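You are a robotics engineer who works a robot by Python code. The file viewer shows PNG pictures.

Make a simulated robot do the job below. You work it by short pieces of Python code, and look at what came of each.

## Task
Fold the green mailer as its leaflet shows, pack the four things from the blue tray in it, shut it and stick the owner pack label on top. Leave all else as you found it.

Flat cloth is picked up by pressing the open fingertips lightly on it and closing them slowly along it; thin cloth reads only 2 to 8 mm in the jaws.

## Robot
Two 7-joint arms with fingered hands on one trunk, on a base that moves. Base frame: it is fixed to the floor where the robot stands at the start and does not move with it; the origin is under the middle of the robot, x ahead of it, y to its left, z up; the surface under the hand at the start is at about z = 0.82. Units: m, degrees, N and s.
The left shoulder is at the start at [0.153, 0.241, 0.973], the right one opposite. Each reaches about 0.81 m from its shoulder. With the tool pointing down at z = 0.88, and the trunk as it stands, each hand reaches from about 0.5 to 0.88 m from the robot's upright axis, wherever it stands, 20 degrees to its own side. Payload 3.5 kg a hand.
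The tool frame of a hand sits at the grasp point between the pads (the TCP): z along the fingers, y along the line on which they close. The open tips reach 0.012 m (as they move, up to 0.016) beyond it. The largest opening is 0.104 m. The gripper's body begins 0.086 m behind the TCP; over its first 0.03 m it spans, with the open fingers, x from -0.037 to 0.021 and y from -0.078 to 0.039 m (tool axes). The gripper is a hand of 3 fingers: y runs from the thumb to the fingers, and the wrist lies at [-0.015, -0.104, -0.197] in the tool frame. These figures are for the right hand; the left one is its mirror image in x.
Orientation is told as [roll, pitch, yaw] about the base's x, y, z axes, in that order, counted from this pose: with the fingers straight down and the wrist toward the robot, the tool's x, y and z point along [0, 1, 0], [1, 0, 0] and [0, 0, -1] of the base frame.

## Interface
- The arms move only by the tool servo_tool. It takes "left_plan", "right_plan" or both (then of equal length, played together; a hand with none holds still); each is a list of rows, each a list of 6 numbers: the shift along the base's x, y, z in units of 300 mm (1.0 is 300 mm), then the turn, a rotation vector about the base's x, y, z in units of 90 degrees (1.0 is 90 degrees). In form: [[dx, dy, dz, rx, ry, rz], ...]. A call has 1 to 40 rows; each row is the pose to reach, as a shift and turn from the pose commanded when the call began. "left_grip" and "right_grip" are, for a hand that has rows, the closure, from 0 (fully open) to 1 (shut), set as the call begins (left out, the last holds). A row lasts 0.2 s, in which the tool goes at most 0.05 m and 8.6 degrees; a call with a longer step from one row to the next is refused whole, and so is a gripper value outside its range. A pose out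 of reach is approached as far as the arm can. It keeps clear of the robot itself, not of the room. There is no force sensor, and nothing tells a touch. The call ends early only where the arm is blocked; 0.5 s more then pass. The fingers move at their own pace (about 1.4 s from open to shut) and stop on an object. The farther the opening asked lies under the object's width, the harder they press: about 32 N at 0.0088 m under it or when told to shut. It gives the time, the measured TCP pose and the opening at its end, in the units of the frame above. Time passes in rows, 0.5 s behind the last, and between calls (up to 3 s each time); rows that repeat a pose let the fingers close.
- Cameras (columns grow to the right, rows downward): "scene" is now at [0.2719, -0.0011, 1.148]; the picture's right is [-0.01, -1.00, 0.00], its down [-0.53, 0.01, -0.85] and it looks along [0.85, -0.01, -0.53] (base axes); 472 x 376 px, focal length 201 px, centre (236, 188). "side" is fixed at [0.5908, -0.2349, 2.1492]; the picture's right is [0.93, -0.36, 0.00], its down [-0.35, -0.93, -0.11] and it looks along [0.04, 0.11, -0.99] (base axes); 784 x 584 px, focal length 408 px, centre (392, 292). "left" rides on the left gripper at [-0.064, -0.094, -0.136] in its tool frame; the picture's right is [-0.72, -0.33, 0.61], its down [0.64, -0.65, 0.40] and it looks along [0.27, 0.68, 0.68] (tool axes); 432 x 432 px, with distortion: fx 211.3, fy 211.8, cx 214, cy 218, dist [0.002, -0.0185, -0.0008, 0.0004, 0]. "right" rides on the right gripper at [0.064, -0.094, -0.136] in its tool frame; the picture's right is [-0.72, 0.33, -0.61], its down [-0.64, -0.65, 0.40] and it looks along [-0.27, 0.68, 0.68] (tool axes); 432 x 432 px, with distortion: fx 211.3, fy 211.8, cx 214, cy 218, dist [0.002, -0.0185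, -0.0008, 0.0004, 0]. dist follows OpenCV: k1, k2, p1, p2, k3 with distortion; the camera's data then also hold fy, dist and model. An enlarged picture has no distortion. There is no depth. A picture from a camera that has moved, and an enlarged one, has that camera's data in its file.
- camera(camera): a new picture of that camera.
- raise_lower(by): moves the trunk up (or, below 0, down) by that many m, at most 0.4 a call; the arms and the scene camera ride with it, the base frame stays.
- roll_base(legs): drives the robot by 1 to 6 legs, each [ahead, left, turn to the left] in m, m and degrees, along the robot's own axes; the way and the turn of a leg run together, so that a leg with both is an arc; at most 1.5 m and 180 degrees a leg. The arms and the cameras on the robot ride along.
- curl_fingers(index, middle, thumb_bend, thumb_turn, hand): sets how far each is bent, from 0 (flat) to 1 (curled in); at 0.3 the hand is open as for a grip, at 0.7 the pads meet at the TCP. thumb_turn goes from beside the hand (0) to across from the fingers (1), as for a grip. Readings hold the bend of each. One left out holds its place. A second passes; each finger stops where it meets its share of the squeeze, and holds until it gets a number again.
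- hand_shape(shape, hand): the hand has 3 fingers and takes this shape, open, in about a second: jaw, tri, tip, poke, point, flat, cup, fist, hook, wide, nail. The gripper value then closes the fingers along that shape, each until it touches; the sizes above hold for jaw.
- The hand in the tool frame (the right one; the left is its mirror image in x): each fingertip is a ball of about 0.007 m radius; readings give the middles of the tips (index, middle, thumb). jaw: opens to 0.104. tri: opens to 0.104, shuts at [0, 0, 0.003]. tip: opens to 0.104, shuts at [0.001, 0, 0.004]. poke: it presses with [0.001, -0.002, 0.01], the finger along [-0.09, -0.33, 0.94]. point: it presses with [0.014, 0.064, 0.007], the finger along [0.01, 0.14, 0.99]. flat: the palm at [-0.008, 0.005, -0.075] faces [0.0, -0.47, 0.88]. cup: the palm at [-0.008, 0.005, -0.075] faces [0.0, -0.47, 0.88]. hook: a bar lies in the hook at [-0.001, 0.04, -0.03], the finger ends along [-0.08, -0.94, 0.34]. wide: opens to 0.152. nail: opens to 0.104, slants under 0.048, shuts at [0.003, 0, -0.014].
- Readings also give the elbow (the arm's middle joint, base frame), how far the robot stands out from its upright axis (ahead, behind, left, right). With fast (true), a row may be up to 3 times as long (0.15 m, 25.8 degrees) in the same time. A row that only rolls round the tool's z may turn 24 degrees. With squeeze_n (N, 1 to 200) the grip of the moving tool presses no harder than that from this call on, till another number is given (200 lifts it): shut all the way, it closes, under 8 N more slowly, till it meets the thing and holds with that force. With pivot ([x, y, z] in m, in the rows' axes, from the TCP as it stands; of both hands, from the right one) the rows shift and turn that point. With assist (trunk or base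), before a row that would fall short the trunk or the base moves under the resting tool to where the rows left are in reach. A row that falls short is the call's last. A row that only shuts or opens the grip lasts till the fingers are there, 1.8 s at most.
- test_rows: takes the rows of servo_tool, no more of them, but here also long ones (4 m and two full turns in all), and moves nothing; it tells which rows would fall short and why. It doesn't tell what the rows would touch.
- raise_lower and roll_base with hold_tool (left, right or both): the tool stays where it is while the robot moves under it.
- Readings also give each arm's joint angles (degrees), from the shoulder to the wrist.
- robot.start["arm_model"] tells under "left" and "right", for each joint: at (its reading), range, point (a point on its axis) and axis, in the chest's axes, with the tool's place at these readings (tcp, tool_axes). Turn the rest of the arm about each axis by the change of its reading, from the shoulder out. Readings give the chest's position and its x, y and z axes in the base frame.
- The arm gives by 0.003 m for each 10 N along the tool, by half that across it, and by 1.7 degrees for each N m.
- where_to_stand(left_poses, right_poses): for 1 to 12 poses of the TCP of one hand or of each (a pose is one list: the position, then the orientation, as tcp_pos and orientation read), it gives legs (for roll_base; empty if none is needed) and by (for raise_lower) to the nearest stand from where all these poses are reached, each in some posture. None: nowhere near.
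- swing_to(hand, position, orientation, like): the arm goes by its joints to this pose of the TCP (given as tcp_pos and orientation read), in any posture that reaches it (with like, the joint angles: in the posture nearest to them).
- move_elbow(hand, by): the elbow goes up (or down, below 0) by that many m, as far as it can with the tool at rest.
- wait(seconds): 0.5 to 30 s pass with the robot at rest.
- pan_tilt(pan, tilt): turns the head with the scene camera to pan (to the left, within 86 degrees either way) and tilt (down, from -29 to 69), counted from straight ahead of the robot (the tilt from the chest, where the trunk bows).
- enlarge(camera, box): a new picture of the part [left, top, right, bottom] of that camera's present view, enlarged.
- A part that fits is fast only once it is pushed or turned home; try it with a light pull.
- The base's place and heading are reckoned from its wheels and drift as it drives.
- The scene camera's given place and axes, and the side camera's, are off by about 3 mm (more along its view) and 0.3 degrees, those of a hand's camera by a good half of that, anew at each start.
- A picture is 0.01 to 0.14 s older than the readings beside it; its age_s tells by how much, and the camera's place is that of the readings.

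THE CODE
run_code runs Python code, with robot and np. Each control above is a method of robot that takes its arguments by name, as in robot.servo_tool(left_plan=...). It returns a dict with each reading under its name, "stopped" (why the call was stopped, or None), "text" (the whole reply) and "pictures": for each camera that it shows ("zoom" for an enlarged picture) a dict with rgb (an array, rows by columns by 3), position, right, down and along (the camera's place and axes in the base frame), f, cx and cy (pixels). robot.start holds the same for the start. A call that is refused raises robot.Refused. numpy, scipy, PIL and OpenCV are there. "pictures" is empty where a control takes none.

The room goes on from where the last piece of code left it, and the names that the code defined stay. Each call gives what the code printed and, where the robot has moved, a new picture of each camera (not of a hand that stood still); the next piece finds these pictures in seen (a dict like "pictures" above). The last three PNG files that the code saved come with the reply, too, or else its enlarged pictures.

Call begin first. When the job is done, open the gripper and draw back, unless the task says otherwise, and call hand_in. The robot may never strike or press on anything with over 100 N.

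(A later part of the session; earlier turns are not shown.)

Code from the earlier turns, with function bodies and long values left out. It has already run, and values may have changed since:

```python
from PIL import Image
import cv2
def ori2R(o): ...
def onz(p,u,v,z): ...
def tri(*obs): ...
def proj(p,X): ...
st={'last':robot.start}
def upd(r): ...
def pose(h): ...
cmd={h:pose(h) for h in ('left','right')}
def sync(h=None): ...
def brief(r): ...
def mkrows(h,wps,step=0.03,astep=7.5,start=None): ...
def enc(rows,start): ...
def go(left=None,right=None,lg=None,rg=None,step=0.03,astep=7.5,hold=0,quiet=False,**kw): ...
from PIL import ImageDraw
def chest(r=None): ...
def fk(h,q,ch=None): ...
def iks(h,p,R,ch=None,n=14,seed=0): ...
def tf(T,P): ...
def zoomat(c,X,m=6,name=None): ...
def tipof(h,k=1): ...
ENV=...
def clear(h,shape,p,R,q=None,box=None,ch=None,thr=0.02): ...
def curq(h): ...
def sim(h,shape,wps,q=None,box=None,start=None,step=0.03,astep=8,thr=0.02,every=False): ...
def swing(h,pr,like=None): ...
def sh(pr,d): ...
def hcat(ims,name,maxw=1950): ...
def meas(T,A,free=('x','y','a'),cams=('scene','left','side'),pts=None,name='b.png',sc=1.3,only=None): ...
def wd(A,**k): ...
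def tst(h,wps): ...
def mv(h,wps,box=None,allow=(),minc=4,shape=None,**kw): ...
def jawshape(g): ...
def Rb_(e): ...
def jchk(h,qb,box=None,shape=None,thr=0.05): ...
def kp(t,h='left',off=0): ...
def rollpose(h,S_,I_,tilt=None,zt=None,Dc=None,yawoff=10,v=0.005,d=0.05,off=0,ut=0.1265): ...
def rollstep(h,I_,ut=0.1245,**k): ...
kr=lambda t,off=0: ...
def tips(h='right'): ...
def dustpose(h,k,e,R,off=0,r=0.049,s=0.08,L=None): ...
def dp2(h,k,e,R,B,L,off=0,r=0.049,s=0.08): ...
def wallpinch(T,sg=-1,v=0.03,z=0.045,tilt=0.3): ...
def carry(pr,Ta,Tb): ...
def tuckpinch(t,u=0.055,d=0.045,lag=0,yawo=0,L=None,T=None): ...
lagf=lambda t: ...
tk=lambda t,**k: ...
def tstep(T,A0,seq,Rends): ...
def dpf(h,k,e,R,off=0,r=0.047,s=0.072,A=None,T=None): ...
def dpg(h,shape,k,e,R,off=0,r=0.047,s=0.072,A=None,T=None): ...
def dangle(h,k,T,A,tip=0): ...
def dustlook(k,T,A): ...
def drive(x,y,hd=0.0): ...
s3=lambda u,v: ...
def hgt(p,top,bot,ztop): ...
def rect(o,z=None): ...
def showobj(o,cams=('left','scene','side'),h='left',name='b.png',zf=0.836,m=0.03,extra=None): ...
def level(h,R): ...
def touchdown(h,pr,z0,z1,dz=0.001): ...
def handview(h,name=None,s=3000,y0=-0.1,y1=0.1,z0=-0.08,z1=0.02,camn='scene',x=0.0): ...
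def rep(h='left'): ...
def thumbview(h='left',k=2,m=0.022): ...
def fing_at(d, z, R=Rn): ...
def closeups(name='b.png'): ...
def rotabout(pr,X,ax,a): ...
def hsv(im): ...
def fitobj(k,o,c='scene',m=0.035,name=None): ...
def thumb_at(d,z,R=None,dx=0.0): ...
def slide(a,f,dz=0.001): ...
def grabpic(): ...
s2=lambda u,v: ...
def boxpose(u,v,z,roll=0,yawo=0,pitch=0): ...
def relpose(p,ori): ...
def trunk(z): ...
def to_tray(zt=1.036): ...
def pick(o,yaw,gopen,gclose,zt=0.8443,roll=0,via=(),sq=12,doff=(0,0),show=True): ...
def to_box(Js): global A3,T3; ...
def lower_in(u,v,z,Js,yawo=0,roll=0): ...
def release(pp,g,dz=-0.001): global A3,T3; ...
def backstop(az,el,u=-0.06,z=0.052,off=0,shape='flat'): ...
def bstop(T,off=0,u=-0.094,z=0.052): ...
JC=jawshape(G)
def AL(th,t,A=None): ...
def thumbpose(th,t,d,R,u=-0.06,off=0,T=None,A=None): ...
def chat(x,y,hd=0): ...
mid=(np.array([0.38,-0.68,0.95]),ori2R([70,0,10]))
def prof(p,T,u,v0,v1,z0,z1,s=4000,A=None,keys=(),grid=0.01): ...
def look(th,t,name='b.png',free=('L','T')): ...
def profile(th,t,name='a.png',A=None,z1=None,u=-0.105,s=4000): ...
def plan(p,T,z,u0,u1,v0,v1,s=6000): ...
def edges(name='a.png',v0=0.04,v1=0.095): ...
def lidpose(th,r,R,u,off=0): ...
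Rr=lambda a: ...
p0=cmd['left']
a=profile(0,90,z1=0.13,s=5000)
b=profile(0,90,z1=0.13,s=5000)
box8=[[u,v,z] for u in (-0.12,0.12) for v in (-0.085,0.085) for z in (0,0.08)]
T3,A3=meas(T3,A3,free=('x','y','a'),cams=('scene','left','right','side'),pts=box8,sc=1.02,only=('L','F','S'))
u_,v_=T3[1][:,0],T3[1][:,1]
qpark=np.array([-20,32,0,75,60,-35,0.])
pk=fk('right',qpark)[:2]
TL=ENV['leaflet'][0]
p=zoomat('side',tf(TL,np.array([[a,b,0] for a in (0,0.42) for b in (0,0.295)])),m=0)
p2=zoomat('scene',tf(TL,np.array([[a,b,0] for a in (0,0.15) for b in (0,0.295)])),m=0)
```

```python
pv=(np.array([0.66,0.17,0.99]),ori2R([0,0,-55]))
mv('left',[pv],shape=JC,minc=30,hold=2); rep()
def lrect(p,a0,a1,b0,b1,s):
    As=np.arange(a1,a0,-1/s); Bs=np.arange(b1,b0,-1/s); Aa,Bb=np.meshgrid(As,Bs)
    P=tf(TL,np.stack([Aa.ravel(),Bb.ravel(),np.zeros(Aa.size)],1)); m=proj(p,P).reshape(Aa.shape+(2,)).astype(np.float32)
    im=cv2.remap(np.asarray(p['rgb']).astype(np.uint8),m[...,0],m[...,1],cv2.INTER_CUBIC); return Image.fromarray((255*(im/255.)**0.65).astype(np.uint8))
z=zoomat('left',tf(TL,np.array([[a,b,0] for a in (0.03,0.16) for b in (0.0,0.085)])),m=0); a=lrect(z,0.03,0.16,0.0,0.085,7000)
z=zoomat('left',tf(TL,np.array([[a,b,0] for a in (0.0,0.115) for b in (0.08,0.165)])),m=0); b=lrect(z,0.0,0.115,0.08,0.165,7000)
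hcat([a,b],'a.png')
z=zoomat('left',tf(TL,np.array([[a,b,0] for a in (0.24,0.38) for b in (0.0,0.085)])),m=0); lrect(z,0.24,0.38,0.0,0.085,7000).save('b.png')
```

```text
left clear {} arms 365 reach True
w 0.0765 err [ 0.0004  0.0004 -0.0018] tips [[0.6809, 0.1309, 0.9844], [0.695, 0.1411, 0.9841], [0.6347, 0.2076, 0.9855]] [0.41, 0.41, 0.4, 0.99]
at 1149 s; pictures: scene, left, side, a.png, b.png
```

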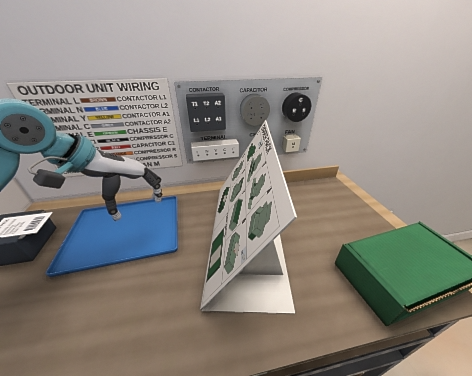

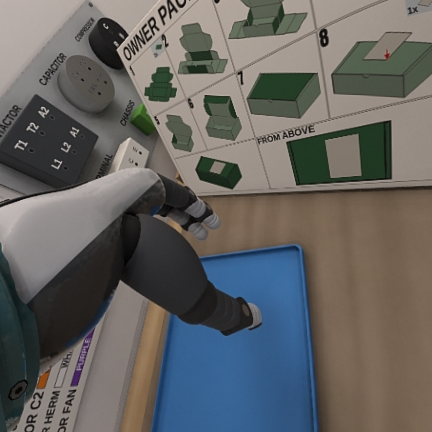

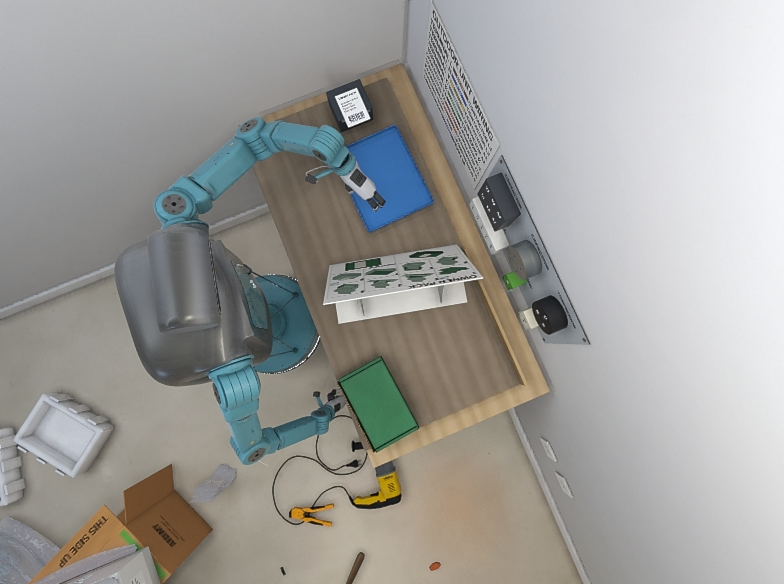

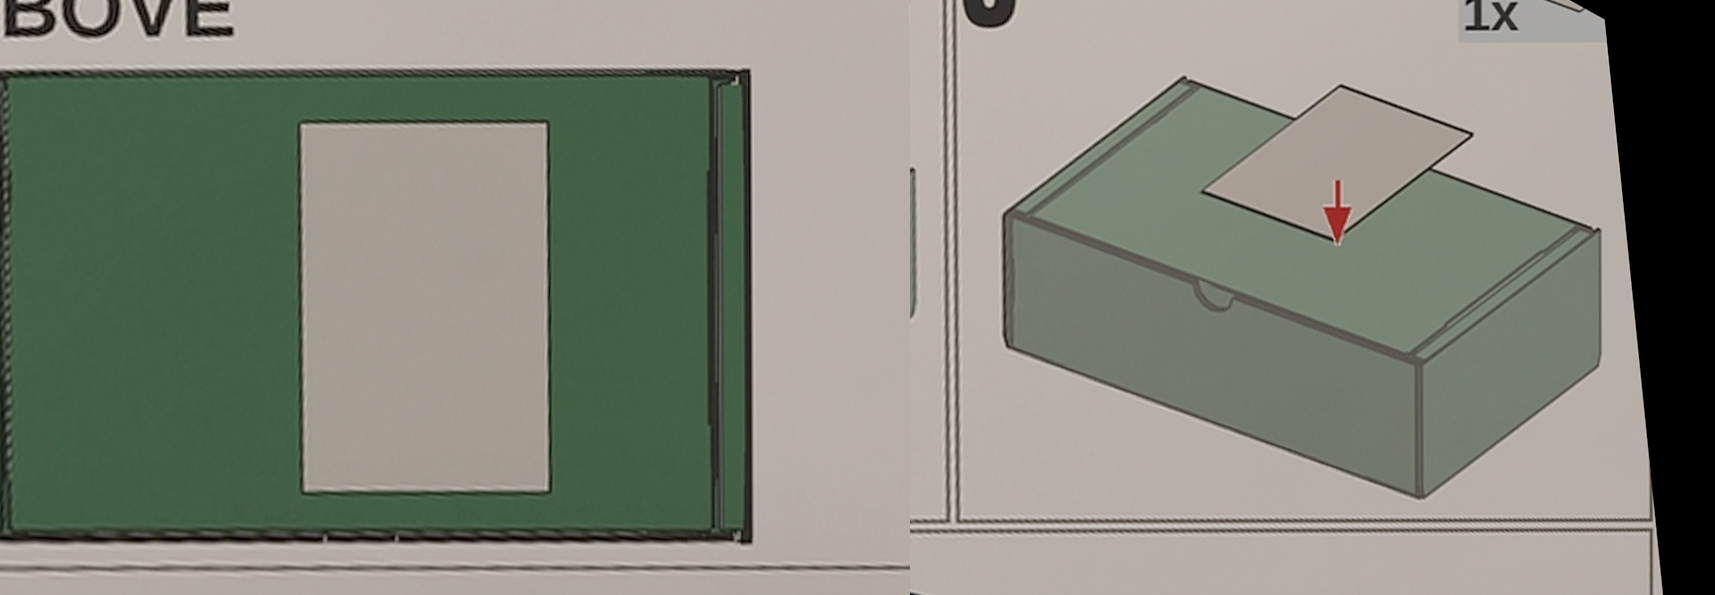

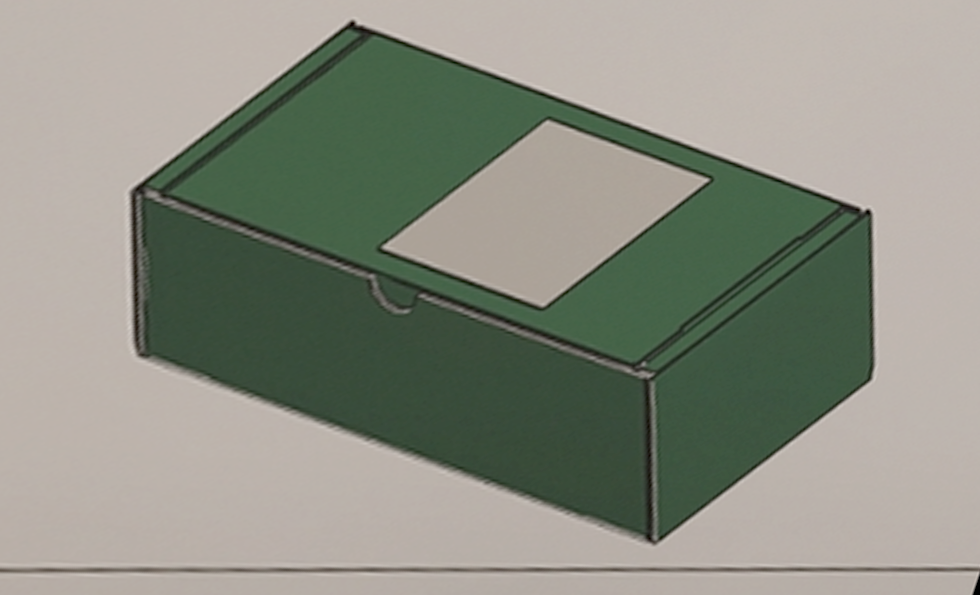

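```python
upd(robot.pan_tilt(pan=40,tilt=35))
print(chest()[0]); 
JP=jawshape(0.75)
for dz,dx in ((0,0),(-0.07,0.04)):
  ch=(chest()[0]+[dx,0,dz],chest()[1])
  for az in (92,75,60):
    for al in (25,35):
        R=ori2R([0,-(90-al),az]); P=np.array([0.737,0.455,0.907])
        s=iks('left',P,R,ch=ch,n=6)
        if s: print(dz,az,al,s[0],clear('left',JP,P,R,s[0][1],ch=ch,thr=0.04))
        else: print(dz,az,al,None)
```

```text
[0.1644 0.0347 1.1067]
0 92 25 (12.0, array([  75.,   -3.,  -11.,   14.,  -92., -100.,  102.]), array([0.47, 0.25, 0.99])) {'table': 25, 'board': 11, 'disp': 7, 'label': 6}
0 92 35 (19.0, array([ 69.,  -4.,  -2.,  34., -93., -96.,  89.]), array([0.45, 0.25, 0.96])) {'disp': 5, 'label': 4}
0 75 25 (24.0, array([ 49.,   1.,  -7.,  64., -96., -80.,  82.]), array([0.39, 0.27, 0.88])) {'table': 0, 'board': -14, 'disp': 7, 'label': 6}
0 75 35 (22.0, array([ 50.,  -1.,  -4.,  69., -87., -80.,  73.]), array([0.39, 0.27, 0.88])) {'table': 4, 'board': -10, 'disp': 5, 'label': 4}
0 60 25 (24.0, array([ 38.,   1.,  -2.,  82., -93., -60.,  77.]), array([0.34, 0.28, 0.84])) {'table': -19, 'board': -33, 'disp': 7, 'label': 6}
0 60 35 (14.0, array([ 40.,  -9.,   9.,  87., -87., -54.,  62.]), array([0.35, 0.23, 0.85])) {'table': -15, 'board': -31, 'disp': 5, 'label': 4}
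-0.07 92 25 (19.0, array([ 58.,  -1.,  -8.,  63., -99., -96.,  71.]), array([0.46, 0.27, 0.84])) {'table': -36, 'board': -50, 'disp': 7, 'label': 6}
-0.07 92 35 (18.0, array([ 60.,  -5.,  -0.,  67., -97., -93.,  66.]), array([0.46, 0.25, 0.85])) {'table': -26, 'board': -40, 'disp': 5, 'label': 4}
-0.07 75 25 (21.0, array([ 44.,  -2.,  -3.,  87., -96., -75.,  64.]), array([0.41, 0.26, 0.79])) {'table': -86, 'board': -70, 'disp': 7, 'label': 6}
-0.07 75 35 (13.0, array([ 48., -10.,   5.,  90., -93., -72.,  55.]), array([0.42, 0.23, 0.8 ])) {'table': -70, 'board': -64, 'disp': 5, 'label': 4}
-0.07 60 25 (15.0, array([ 35.,  -8.,   6., 102., -89., -51.,  57.]), array([0.37, 0.24, 0.77])) {'table': -70, 'board': -64, 'disp': 7, 'label': 6}
-0.07 60 35 (3.0, array([ 42., -20.,  18., 105., -84., -45.,  40.]), array([0.39, 0.18, 0.8 ])) {'table': -70, 'board': -63, 'disp': 5, 'label': 4}
at 1151 s; pictures: scene, side
```

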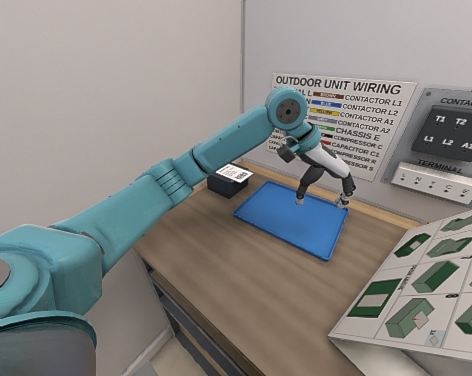

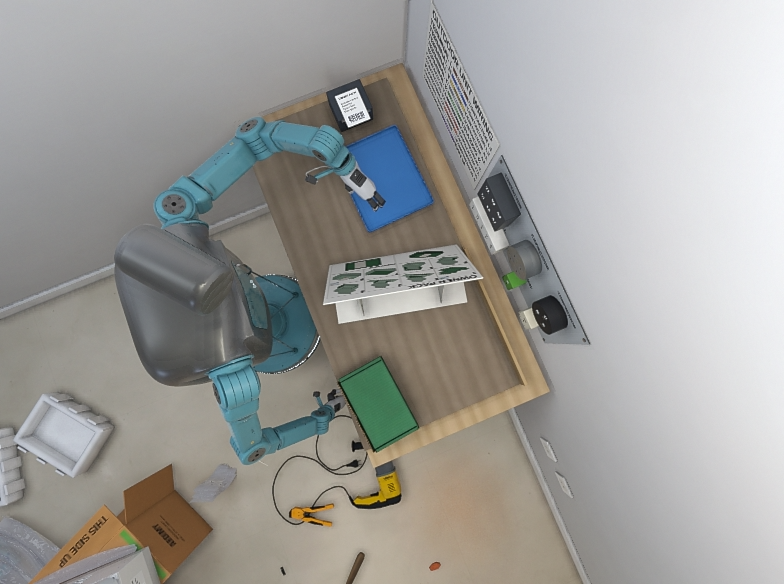

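```python
D=np.array([[x,y,z] for x in (0.67,0.80) for y in (0.43,0.59) for z in (0.83,0.92)])
v1=zoomat('scene',D,m=0); v2=zoomat('side',D,m=0)
hcat([Image.fromarray(np.asarray(v1['rgb']).astype(np.uint8)).resize((944,752),Image.BICUBIC),Image.fromarray(np.asarray(v2['rgb']).astype(np.uint8))],'a.png')
RL=lambda al,az=92,roll=0: ori2R([roll,-(90-al),az])
W=[(np.array([0.68,0.22,1.0]),ori2R([0,-10,0])),(np.array([0.72,0.33,0.99]),ori2R([0,-30,50])),(np.array([0.73,0.385,0.96]),RL(40))]
sim('left',JP,W,thr=0.05); print(tst('left',W))
print(robot.test_rows(left_plan=enc(mkrows('left',W+[(np.array([0.737,0.455,0.907]),RL(33))]),cmd['left']))['text'])
```

```text
left rows 20 ikerr 0.21 margin 2 q_end [ 111.    1. -145.   46.   67. -113.  123.] {}
True
every row is in reach
left fingertips at the last pose, as now bent (base frame): [[0.742, 0.482, 0.94], [0.725, 0.482, 0.94], [0.737, 0.433, 0.866]]
at 1151 s; pictures: scene, side, a.png
```

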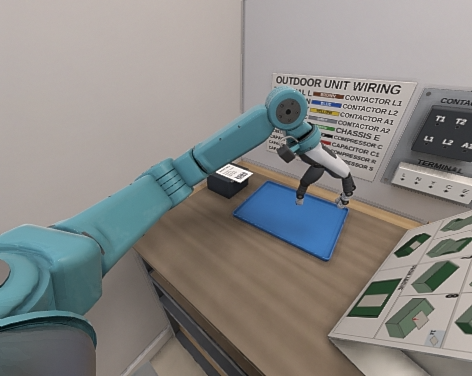

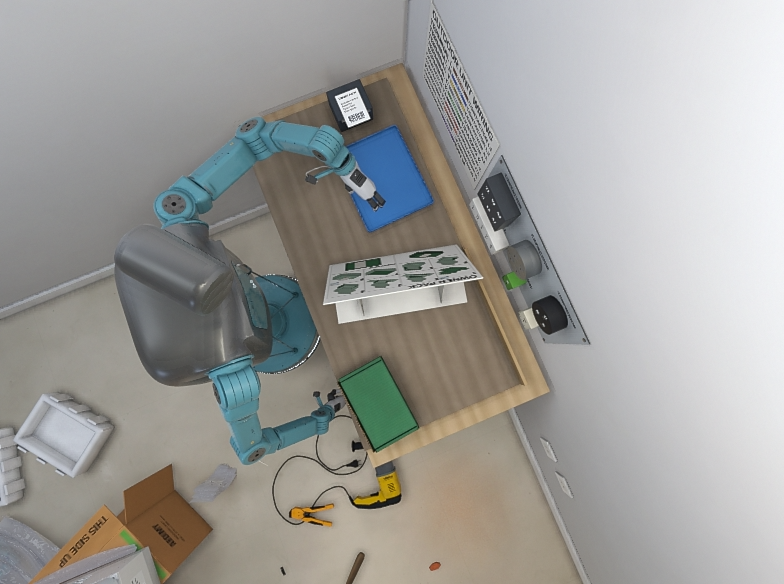

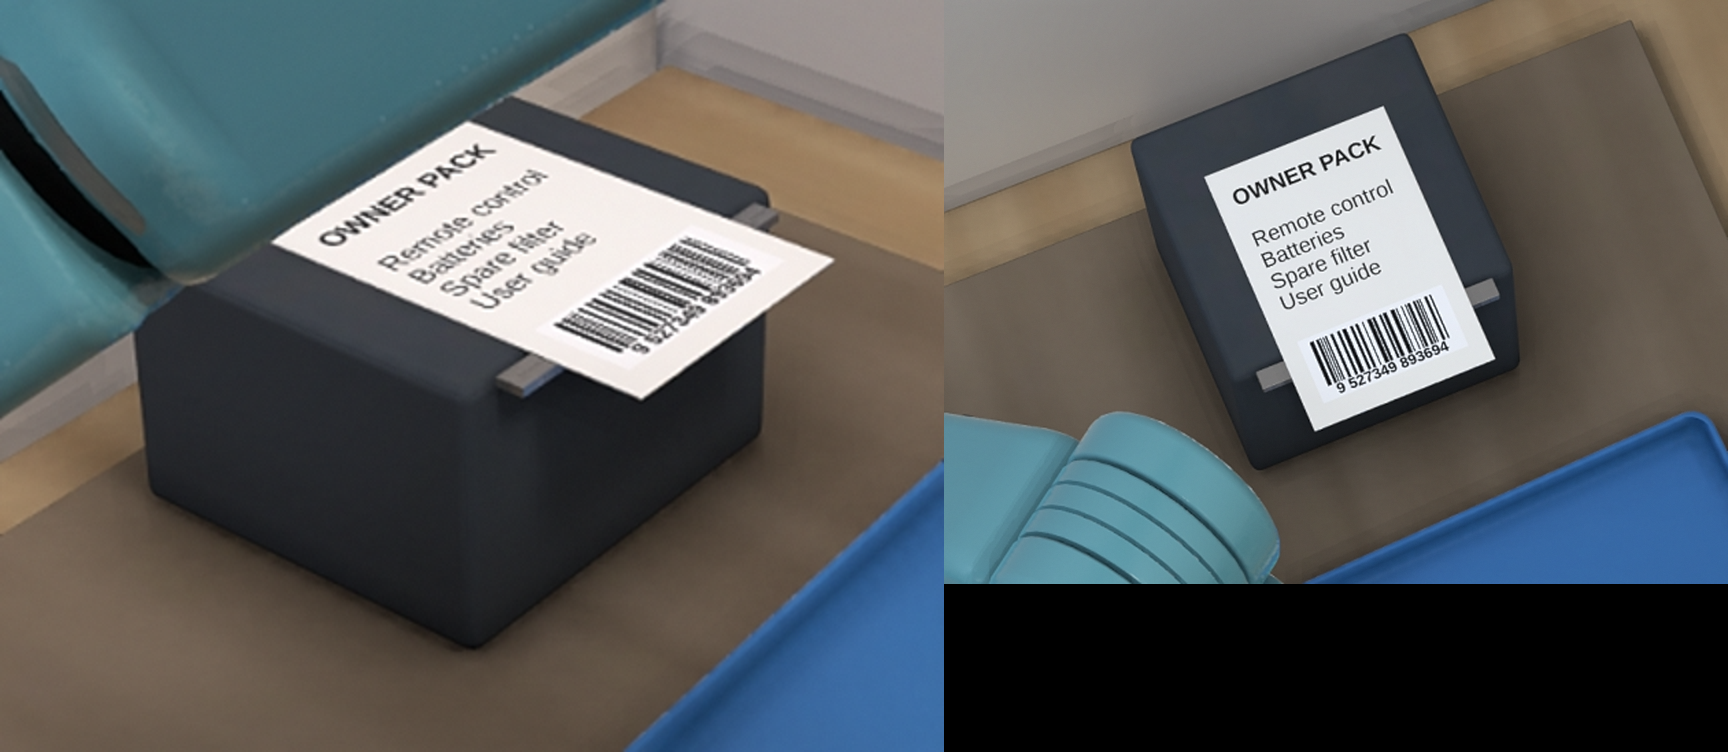

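```python
mv('left',W[:2],shape=JP,lg=0.75,minc=25,hold=1,squeeze_n=10); r=st['last']; print(r['left_joint angles'],r['left_elbow'])
mv('left',W[2:],shape=JP,minc=25,hold=2); r=st['last']; print(r['left_joint angles'],r['left_elbow']); rep()
print(clear('left',JP,*pose('left'),curq('left'),thr=0.1))
```

```text
left clear {} arms 365 reach True
[96.4, 36.9, -81.2, 101.9, 19.0, -115.0, 94.3] [0.4436, 0.4314, 1.0816]
left clear {} arms 365 reach True
[108.2, 2.6, -139.7, 44.4, 61.3, -115.1, 122.1] [0.4853, 0.2685, 1.1141]
w 0.0255 err [ 0.0004 -0.0006 -0.0018] tips [[0.7364, 0.3998, 0.9698], [0.7186, 0.4002, 0.9712], [0.7304, 0.3732, 0.9399]] [0.6, 0.6, 0.6, 1.0]
{'disp': 84, 'label': 66}
at 1157 s; pictures: scene, left, side
```

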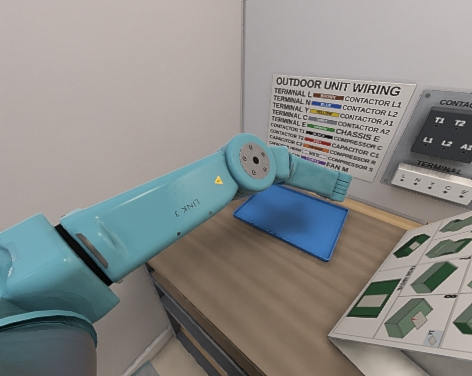

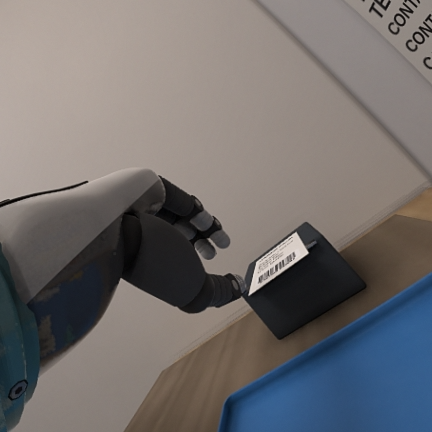

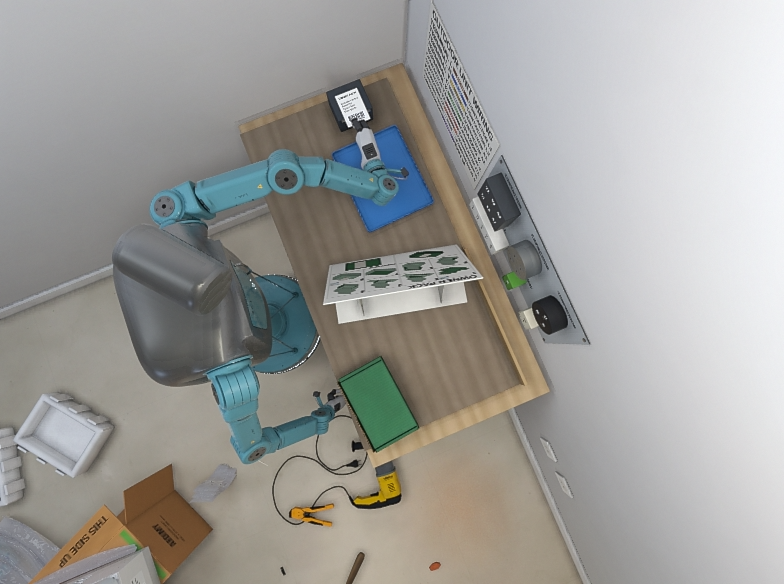

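```python
LC=np.array([[0.697,0.559,0.907],[0.773,0.562,0.907],[0.776,0.446,0.907],[0.701,0.443,0.907]])
def lcorners(p,thr=170,show=True):
    rgb=np.asarray(p['rgb']).astype(np.uint8); M=(rgb.min(2)>thr).astype(np.uint8)
    M=cv2.morphologyEx(M,cv2.MORPH_CLOSE,np.ones((15,15),np.uint8))
    cs,_=cv2.findContours(M,cv2.RETR_EXTERNAL,cv2.CHAIN_APPROX_NONE); cn=max(cs,key=cv2.contourArea)
    hull=cv2.convexHull(cn)
    for e in np.arange(1,40,1.):
        Q=cv2.approxPolyDP(hull,e,True)
        if len(Q)<=4: break
    return Q.reshape(-1,2)
zl=zoomat('left',LC,m=0.015); zs=zoomat('side',LC,m=0.015)
ims=[]
for p in (zl,zs):
    im=Image.fromarray(np.asarray(p['rgb']).astype(np.uint8)).resize((int(p['rgb'].shape[1]*1.5),int(p['rgb'].shape[0]*1.5)),Image.BICUBIC); d=ImageDraw.Draw(im)
    m=(proj(p,LC)+0.5)*1.5-0.5; d.line([tuple(x) for x in m]+[tuple(m[0])],fill=(255,0,255)); ims.append(im); print(lcorners(p).tolist(), proj(p,LC).round(0).tolist())
hcat(ims,'a.png')
```

```text
[[390, 0], [431, 184], [54, 431], [105, 211]] [[81.0, 204.0], [349.0, 0.0], [416.0, 147.0], [21.0, 432.0]]
[[457, 0], [651, 447], [333, 573], [137, 125]] [[143.0, 127.0], [460.0, 1.0], [655.0, 457.0], [340.0, 584.0]]
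at 1157 s; pictures: a.png
```

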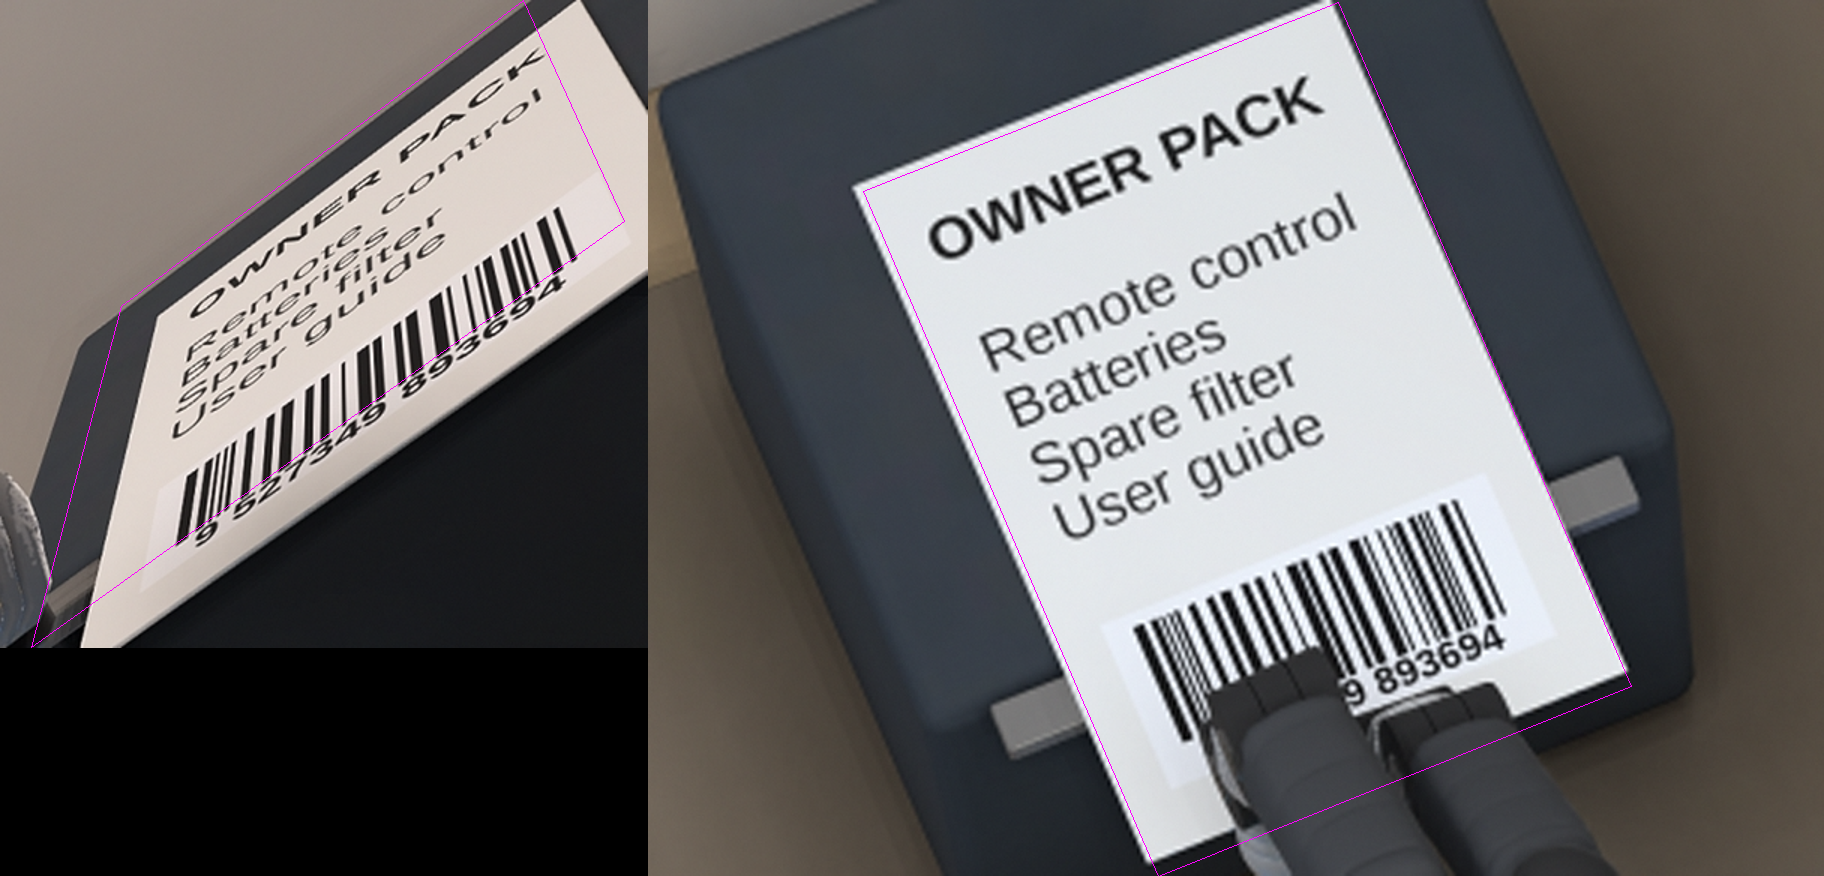

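```python
def quadfit(p,thr=150):
    # sub-pixel quad by line fits on the white outline
    rgb=np.asarray(p['rgb']).astype(np.uint8); M=(rgb.min(2)>thr).astype(np.uint8)
    M=cv2.morphologyEx(M,cv2.MORPH_CLOSE,np.ones((9,9),np.uint8))
    cs,_=cv2.findContours(M,cv2.RETR_EXTERNAL,cv2.CHAIN_APPROX_NONE); cn=max(cs,key=cv2.contourArea); hull=cv2.convexHull(cn)
    for e in np.arange(1,60,1.):
        Q=cv2.approxPolyDP(hull,e,True)
        if len(Q)<=4: break
    return Q.reshape(-1,2).astype(float)
def order(p,Q,X): 
    m=proj(p,X); return np.array([Q[np.argmin(np.linalg.norm(Q-a,axis=1))] for a in m])
def showq(p,Q,sc=1.5,X=None):
    im=Image.fromarray(np.asarray(p['rgb']).astype(np.uint8)).resize((int(p['rgb'].shape[1]*sc),int(p['rgb'].shape[0]*sc)),Image.BICUBIC); d=ImageDraw.Draw(im)
    if Q is not None:
        for x,y in (np.array(Q)+0.5)*sc-0.5: d.ellipse([x-3,y-3,x+3,y+3],outline=(255,0,0))
    if X is not None:
        m=(proj(p,X)+0.5)*sc-0.5; d.line([tuple(x) for x in m]+[tuple(m[0])],fill=(255,0,255))
    return im
za=zoomat('left',LC,m=14); Qa=order(za,quadfit(za,165),LC)
mv('left',[(np.array([0.72,0.40,1.0]),RL(52))],shape=JP,minc=25,hold=2); rep(); print(st['last']['left_elbow'])
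zb=zoomat('left',LC,m=14); Qb=order(zb,quadfit(zb,165),LC)
Qs=order(zs,lcorners(zs).astype(float),LC)
for k in range(4): print(k,tri((za,*Qa[k]),(zb,*Qb[k])),tri((za,*Qa[k]),(zs,*Qs[k])))
hcat([showq(za,Qa),showq(zb,Qb)],'a.png')
```

```text
left clear {} arms 365 reach True
w 0.0255 err [ 0.0016  0.0001 -0.0015] tips [[0.7275, 0.4176, 1.0067], [0.7097, 0.4182, 1.0079], [0.7217, 0.3853, 0.9829]] [0.6, 0.6, 0.6, 1.0]
[0.4767, 0.3197, 1.1735]
0 (array([0.7044, 0.5461, 0.9052]), [0.0001, 0.0001]) (array([0.6976, 0.5648, 0.9008]), [0.0014, 0.0014])
1 (array([0.7797, 0.5472, 0.9055]), [0.0003, 0.0003]) (array([0.7761, 0.5673, 0.9008]), [0.0028, 0.0028])
2 (array([0.7829, 0.4346, 0.9058]), [0.0003, 0.0003]) (array([0.7793, 0.4536, 0.8992]), [0.0023, 0.0023])
3 (array([0.7073, 0.433 , 0.9053]), [0.0, 0.0]) (array([0.7005, 0.4495, 0.9003]), [0.0005, 0.0005])
at 1158 s; pictures: scene, left, side, a.png
```

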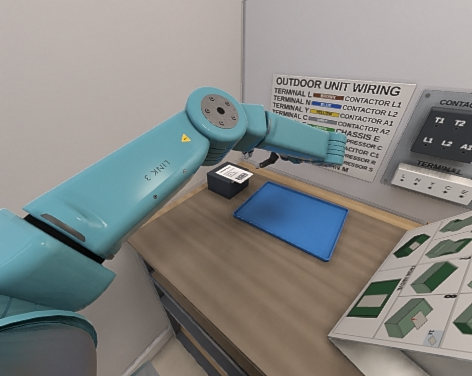

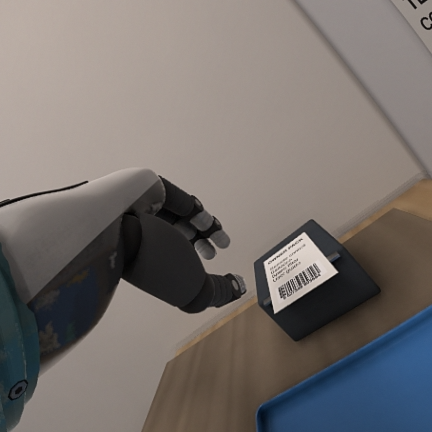

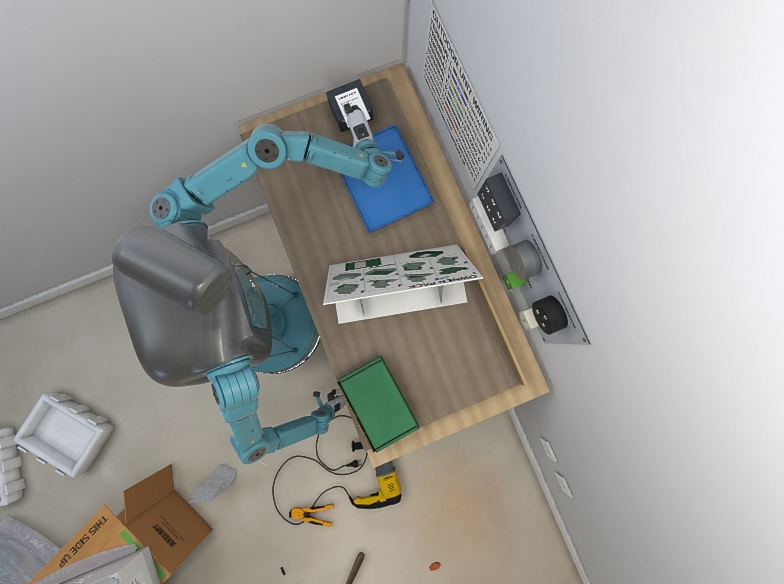

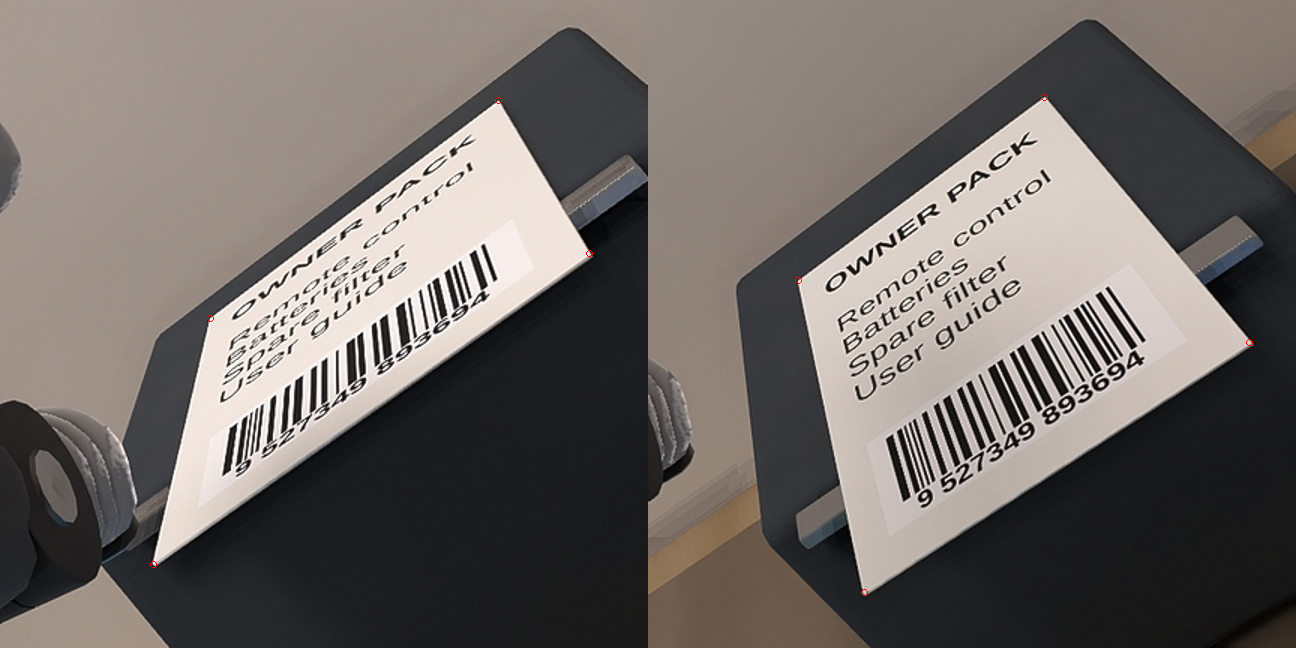

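```python
LC=np.array([tri((za,*Qa[k]),(zb,*Qb[k]))[0] for k in range(4)])
zc=zoomat('scene',LC,m=8); Qc=order(zc,quadfit(zc,170),LC)
for k in range(4): print(k,tri((zb,*Qb[k]),(zc,*Qc[k])),tri((za,*Qa[k]),(zc,*Qc[k])),onz(zc,*Qc[k],0.9055).round(4))
# peel bar front top corners in the second hand view
for u,v in ((803-648,546),(1263-648,243)): print('bar',onz(zb,u/1.5,v/1.5,0.9045))
zt=zoomat('left',np.array([tipof('left',k) for k in range(3)]),m=25); im=showq(zt,proj(zt,np.array([tipof('left',k) for k in range(3)])))
hcat([showq(zc,Qc,X=LC),im],'a.png')
```

```text
0 (array([0.7031, 0.5519, 0.9039]), [0.0013, 0.0013]) (array([0.703 , 0.5522, 0.9045]), [0.0007, 0.0007]) [0.7028 0.5519 0.9055]
1 (array([0.7795, 0.5543, 0.9037]), [0.0014, 0.0014]) (array([0.7798, 0.5548, 0.9044]), [0.0004, 0.0004]) [0.779  0.554  0.9055]
2 (array([0.7826, 0.4403, 0.9038]), [0.0018, 0.0018]) (array([0.7829, 0.4413, 0.9044]), [0.0007, 0.0007]) [0.7826 0.4411 0.9055]
3 (array([0.7061, 0.438 , 0.9042]), [0.0021, 0.0021]) (array([0.7056, 0.4385, 0.9049]), [0.0014, 0.0014]) [0.7067 0.4396 0.9055]
bar [0.6956 0.4542 0.9045]
bar [0.7939 0.4555 0.9045]
at 1158 s; pictures: a.png
```

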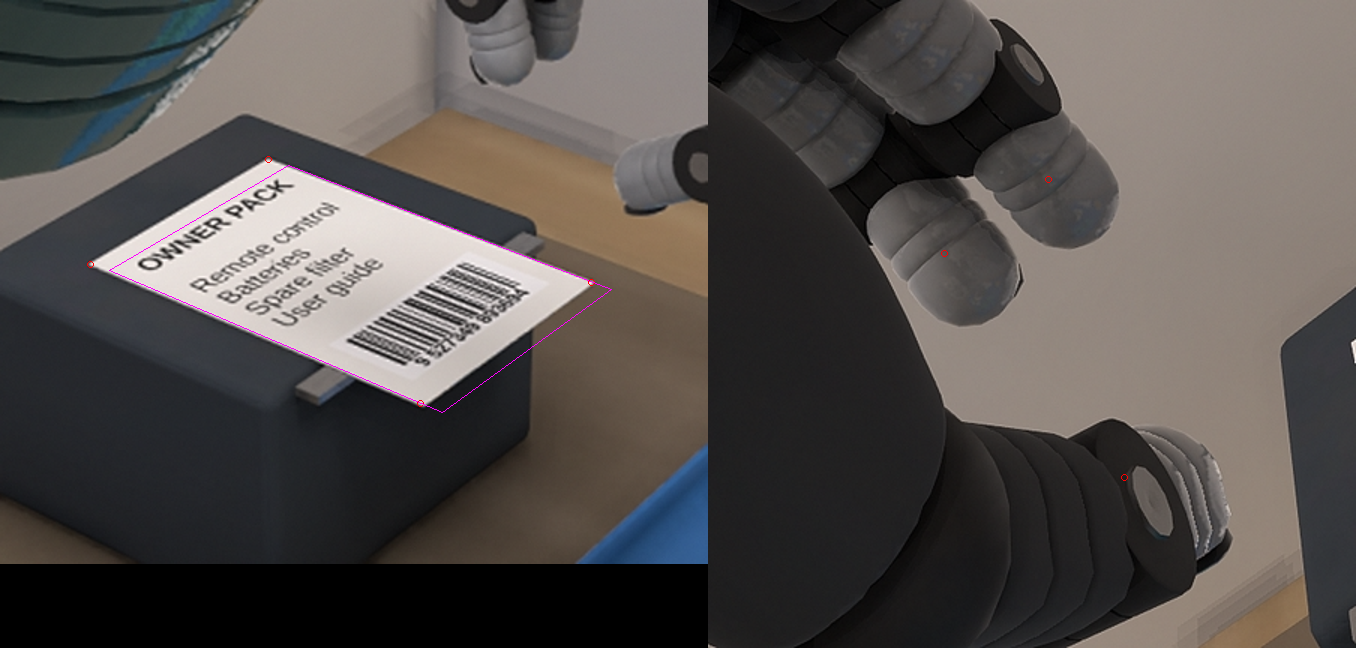

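```python
E=np.array([0.7445,0.437,0.9048]); AZ=91.6; fw=np.array([np.cos(np.radians(AZ)),np.sin(np.radians(AZ)),0])
ENV['disp']=((np.zeros(3),np.eye(3)),(0.683,0.462,0.8),(0.806,0.585,0.904)); ENV['label']=((np.zeros(3),np.eye(3)),(0.705,0.437,0.9043),(0.783,0.55,0.9053))
ENV['tray']=((np.zeros(3),np.eye(3)),(0.62,0.13,0.8),(0.875,0.43,0.845))
RG=RL(31,AZ); pgl=(E+fw*0.012+[0,0,0.002],RG)
q=sim('left',JP,[sh(pgl,-fw*0.04+[0,0,0.03]),sh(pgl,-fw*0.028),pgl],thr=0.04)
mv('left',[sh(pgl,-fw*0.04+[0,0,0.03]),sh(pgl,-fw*0.028)],shape=JP,minc=6,hold=2,step=0.02); rep(); print(st['last']['left_joint angles'],st['last']['left_elbow'],clear('left',JP,*pose('left'),curq('left'),thr=0.05))
def pinchview(name='a.png',cams=('scene','left','side'),r=0.035):
    t=(tipof('left',0)+tipof('left',2))/2; ims=[]
    for c in cams:
        p=zoomat(c,np.array([t+[a,b,d] for a in (-r,r) for b in (-r*0.6,r*1.3) for d in (-r*0.6,r*0.6)]),m=0); st['pv'+c]=p
        ims.append(showq(p,proj(p,np.array([tipof('left',k) for k in range(3)])),sc={'scene':1.4,'left':1.4,'side':0.85}[c]))
    hcat(ims,name)
pinchview()
```

```text
left rows 6 ikerr 0.36 margin 2 q_end [  88.   -1. -144.   11.   50. -102.  113.] {'label': 8, 'disp': 10, 'tray': 24, 'board': 37}
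left hand would fall short: row 5 (row 5: the arm is stretched; short by 0.009 m and 0.0 degrees; the last pose is in reach with the trunk moved by -0.1 m; with assist the robot looks for a place from which the rows are in reach)
left clear {'label': 9} arms 360 reach False
Traceback (most recent call last):
  File "code238", line 6, in <module>
    mv('left',[sh(pgl,-fw*0.04+[0,0,0.03]),sh(pgl,-fw*0.028)],shape=JP,minc=6,hold=2,step=0.02); rep(); print(st['last']['left_joint angles'],st['last']['left_elbow'],clear('left',JP,*pose('left'),curq('left'),thr=0.05))
    ~~^^^^^^^^^^^^^^^^^^^^^^^^^^^^^^^^^^^^^^^^^^^^^^^^^^^^^^^^^^^^^^^^^^^^^^^^^^^^^^^^^^^^^^^^^
  File "code52", line 19, in mv
    chk(h,wps,box,allow,minc,shape); kw.setdefault('quiet',True); return go(**{h:wps},**kw)
    ~~~^^^^^^^^^^^^^^^^^^^^^^^^^^^^
  File "code52", line 17, in chk
    if bad or not ok or aa<3: raise RuntimeError('check failed %s'%bad)
                              ^^^^^^^^^^^^^^^^^^^^^^^^^^^^^^^^^^^^^^^^^
RuntimeError: check failed {}
at 1158 s; pictures: scene, side
```

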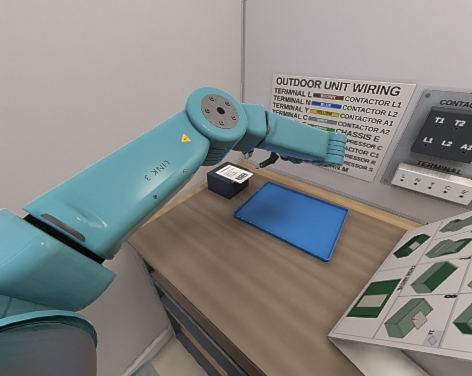

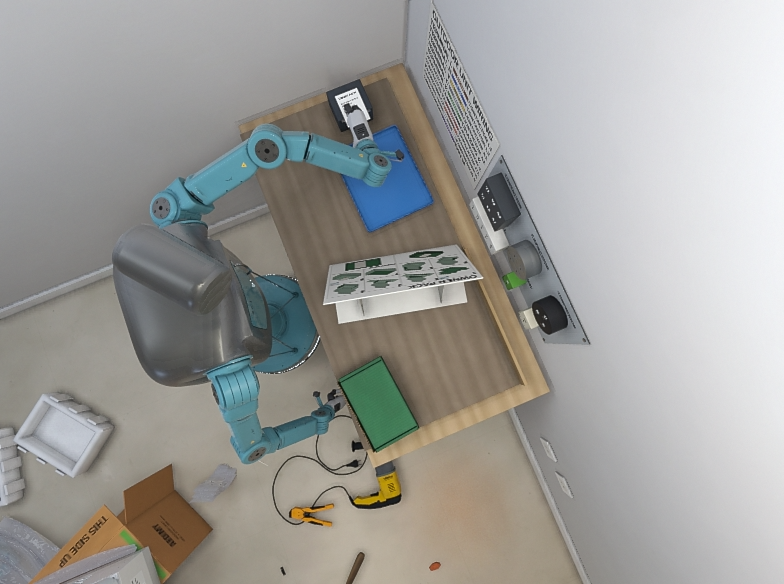

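```python
r=trunk(1.072); brief(r); print(chest(),r['left_elbow'],r['stands out'])
q=sim('left',JP,[sh(pgl,-fw*0.04+[0,0,0.03]),sh(pgl,-fw*0.028),pgl,sh(pgl,[0,0,0.04])],thr=0.04,every=True)
print(tst('left',[sh(pgl,-fw*0.04+[0,0,0.03]),sh(pgl,-fw*0.028),pgl,sh(pgl,[0,0,0.04])]))
```

```text
t=1158.7 stopped=None
 left [0.7197 0.399  0.9594] [  0.2 -37.8  92. ] w=0.0255 q=[ 125.5   14.2 -135.1   65.8   69.6 -115.3  126.7]
 right [ 0.2724 -0.3536  0.4011] [ 16.8  27.9 -18.6] w=0.0960 q=[-17.9  35.7  -6.8  72.9  65.1 -28.7   0.6]
(array([0.1798, 0.035 , 1.0713]), array([[ 0.9655,  0.0037,  0.2604],
       [-0.0036,  1.    , -0.001 ],
       [-0.2604,  0.    ,  0.9655]])) [0.4855, 0.3264, 1.1494] [0.722, 0.24, 0.401, 0.506]
0 [ 123.    8. -144.   61.   72. -113.  127.] 0.0 {}
1 [ 118.    6. -145.   54.   66. -113.  125.] 0.88 {'label': 39}
2 [ 107.    1. -145.   35.   56. -113.  116.] 1.33 {'label': 31}
3 [ 106.    2. -145.   37.   56. -113.  119.] 0.97 {'disp': 39, 'label': 23}
4 [ 105.    3. -145.   39.   56. -113.  121.] 0.56 {'board': 38, 'disp': 25, 'label': 9, 'tray': 25}
5 [ 108.    8. -145.   45.   54. -113.  124.] 0.0 {'board': 37, 'disp': 10, 'label': 8, 'tray': 24}
6 [ 110.    8. -145.   47.   55. -113.  122.] 0.36 {'disp': 14, 'label': -5}
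7 [ 113.    9. -145.   49.   55. -113.  121.] 0.65 {'disp': 24, 'label': 15}
left rows 8 ikerr 1.33 margin 2 q_end [ 113.    9. -145.   49.   55. -113.  121.] {'label': -5, 'disp': 10, 'board': 37, 'tray': 24}
left hand would fall short: row 3 (row 3: joint 3, 6 at its end (1 is at the shoulder); short by 0.006 m and 3.0 degrees; another posture of the arm reaches the last pose; with assist the robot looks for a place from which the rows are in reach)
False
at 1159 s; pictures: scene, right, left, side
```

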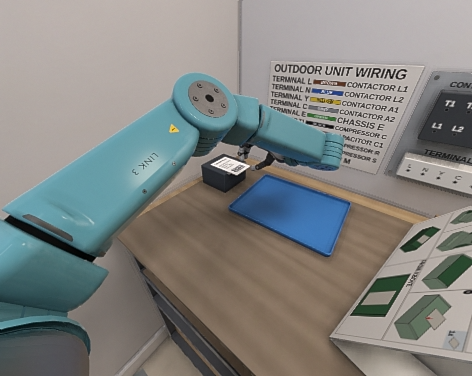

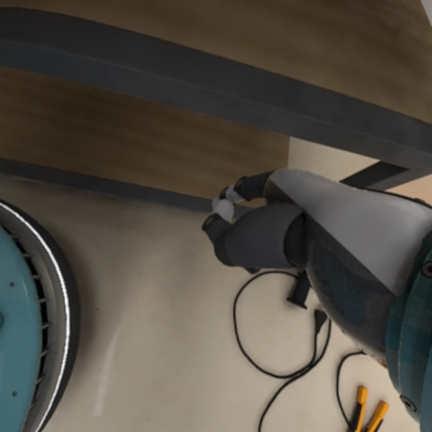

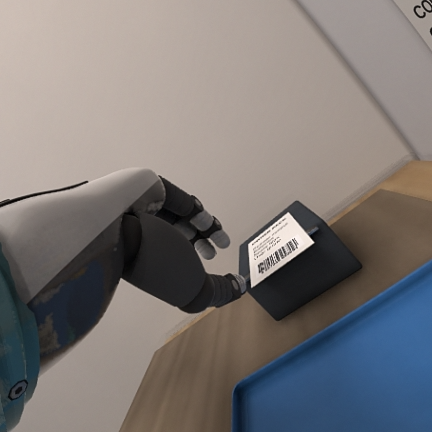

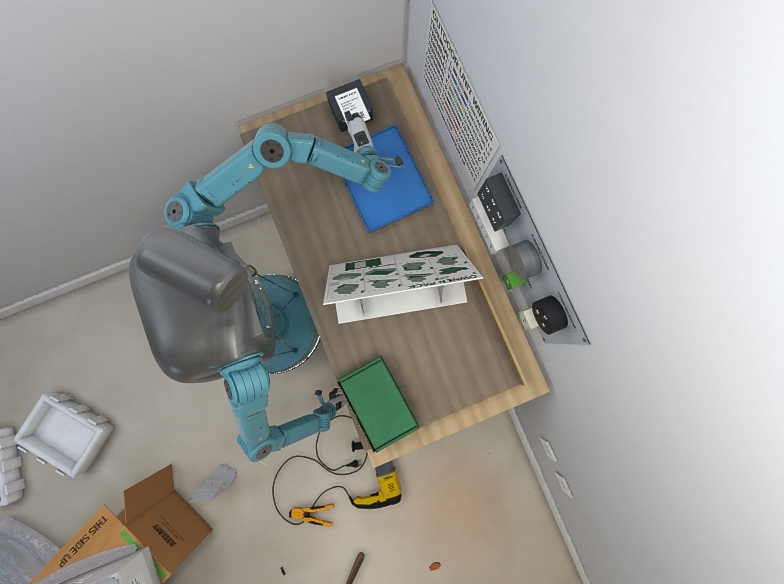

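```python
r=upd(robot.roll_base(legs=[[0.0,-0.05,0.0]],hold_tool='left')); sync(); brief(r); print(r['robot x, y, heading'],r['left_elbow'])
q=sim('left',JP,[sh(pgl,-fw*0.04+[0,0,0.03]),sh(pgl,-fw*0.028),pgl,sh(pgl,[0,0,0.04])],thr=0.04,every=True)
print(tst('left',[sh(pgl,-fw*0.04+[0,0,0.03]),sh(pgl,-fw*0.028),pgl,sh(pgl,[0,0,0.04])]))
```

```text
t=1160.4 stopped=None
 left [0.7198 0.3985 0.9601] [  0.3 -37.8  92. ] w=0.0255 q=[ 126.5   20.3 -136.5   67.7   65.8 -111.8  124.7]
 right [ 0.2706 -0.405   0.4038] [ 16.8  28.  -18.6] w=0.0960 q=[-18.   35.8  -6.7  73.   65.  -28.8   0.7]
[0.0844, -0.0177, -0.2] [0.4773, 0.309, 1.1521]
0 [ 122.   17. -140.   63.   63. -112.  125.] 0.0 {}
1 [ 118.   13. -143.   57.   59. -112.  124.] 0.0 {'label': 40}
2 [ 112.   10. -145.   49.   54. -113.  122.] 0.0 {'label': 31}
3 [ 110.   10. -145.   47.   53. -112.  123.] 0.0 {'disp': 39, 'label': 23, 'tray': 39}
4 [ 107.   10. -145.   45.   53. -111.  123.] 0.0 {'board': 37, 'disp': 25, 'label': 9, 'tray': 24}
5 [ 108.   14. -145.   46.   51. -109.  124.] 0.0 {'board': 37, 'disp': 10, 'label': 8, 'tray': 24}
6 [ 111.   15. -145.   49.   51. -110.  123.] 0.0 {'disp': 14, 'label': -5}
7 [ 114.   15. -145.   52.   51. -110.  122.] 0.0 {'disp': 24, 'label': 15}
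left rows 8 ikerr 0.00 margin 2 q_end [ 114.   15. -145.   52.   51. -110.  122.] {'label': -5, 'disp': 10, 'tray': 24, 'board': 37}
True
at 1160 s; pictures: scene, right, side
```

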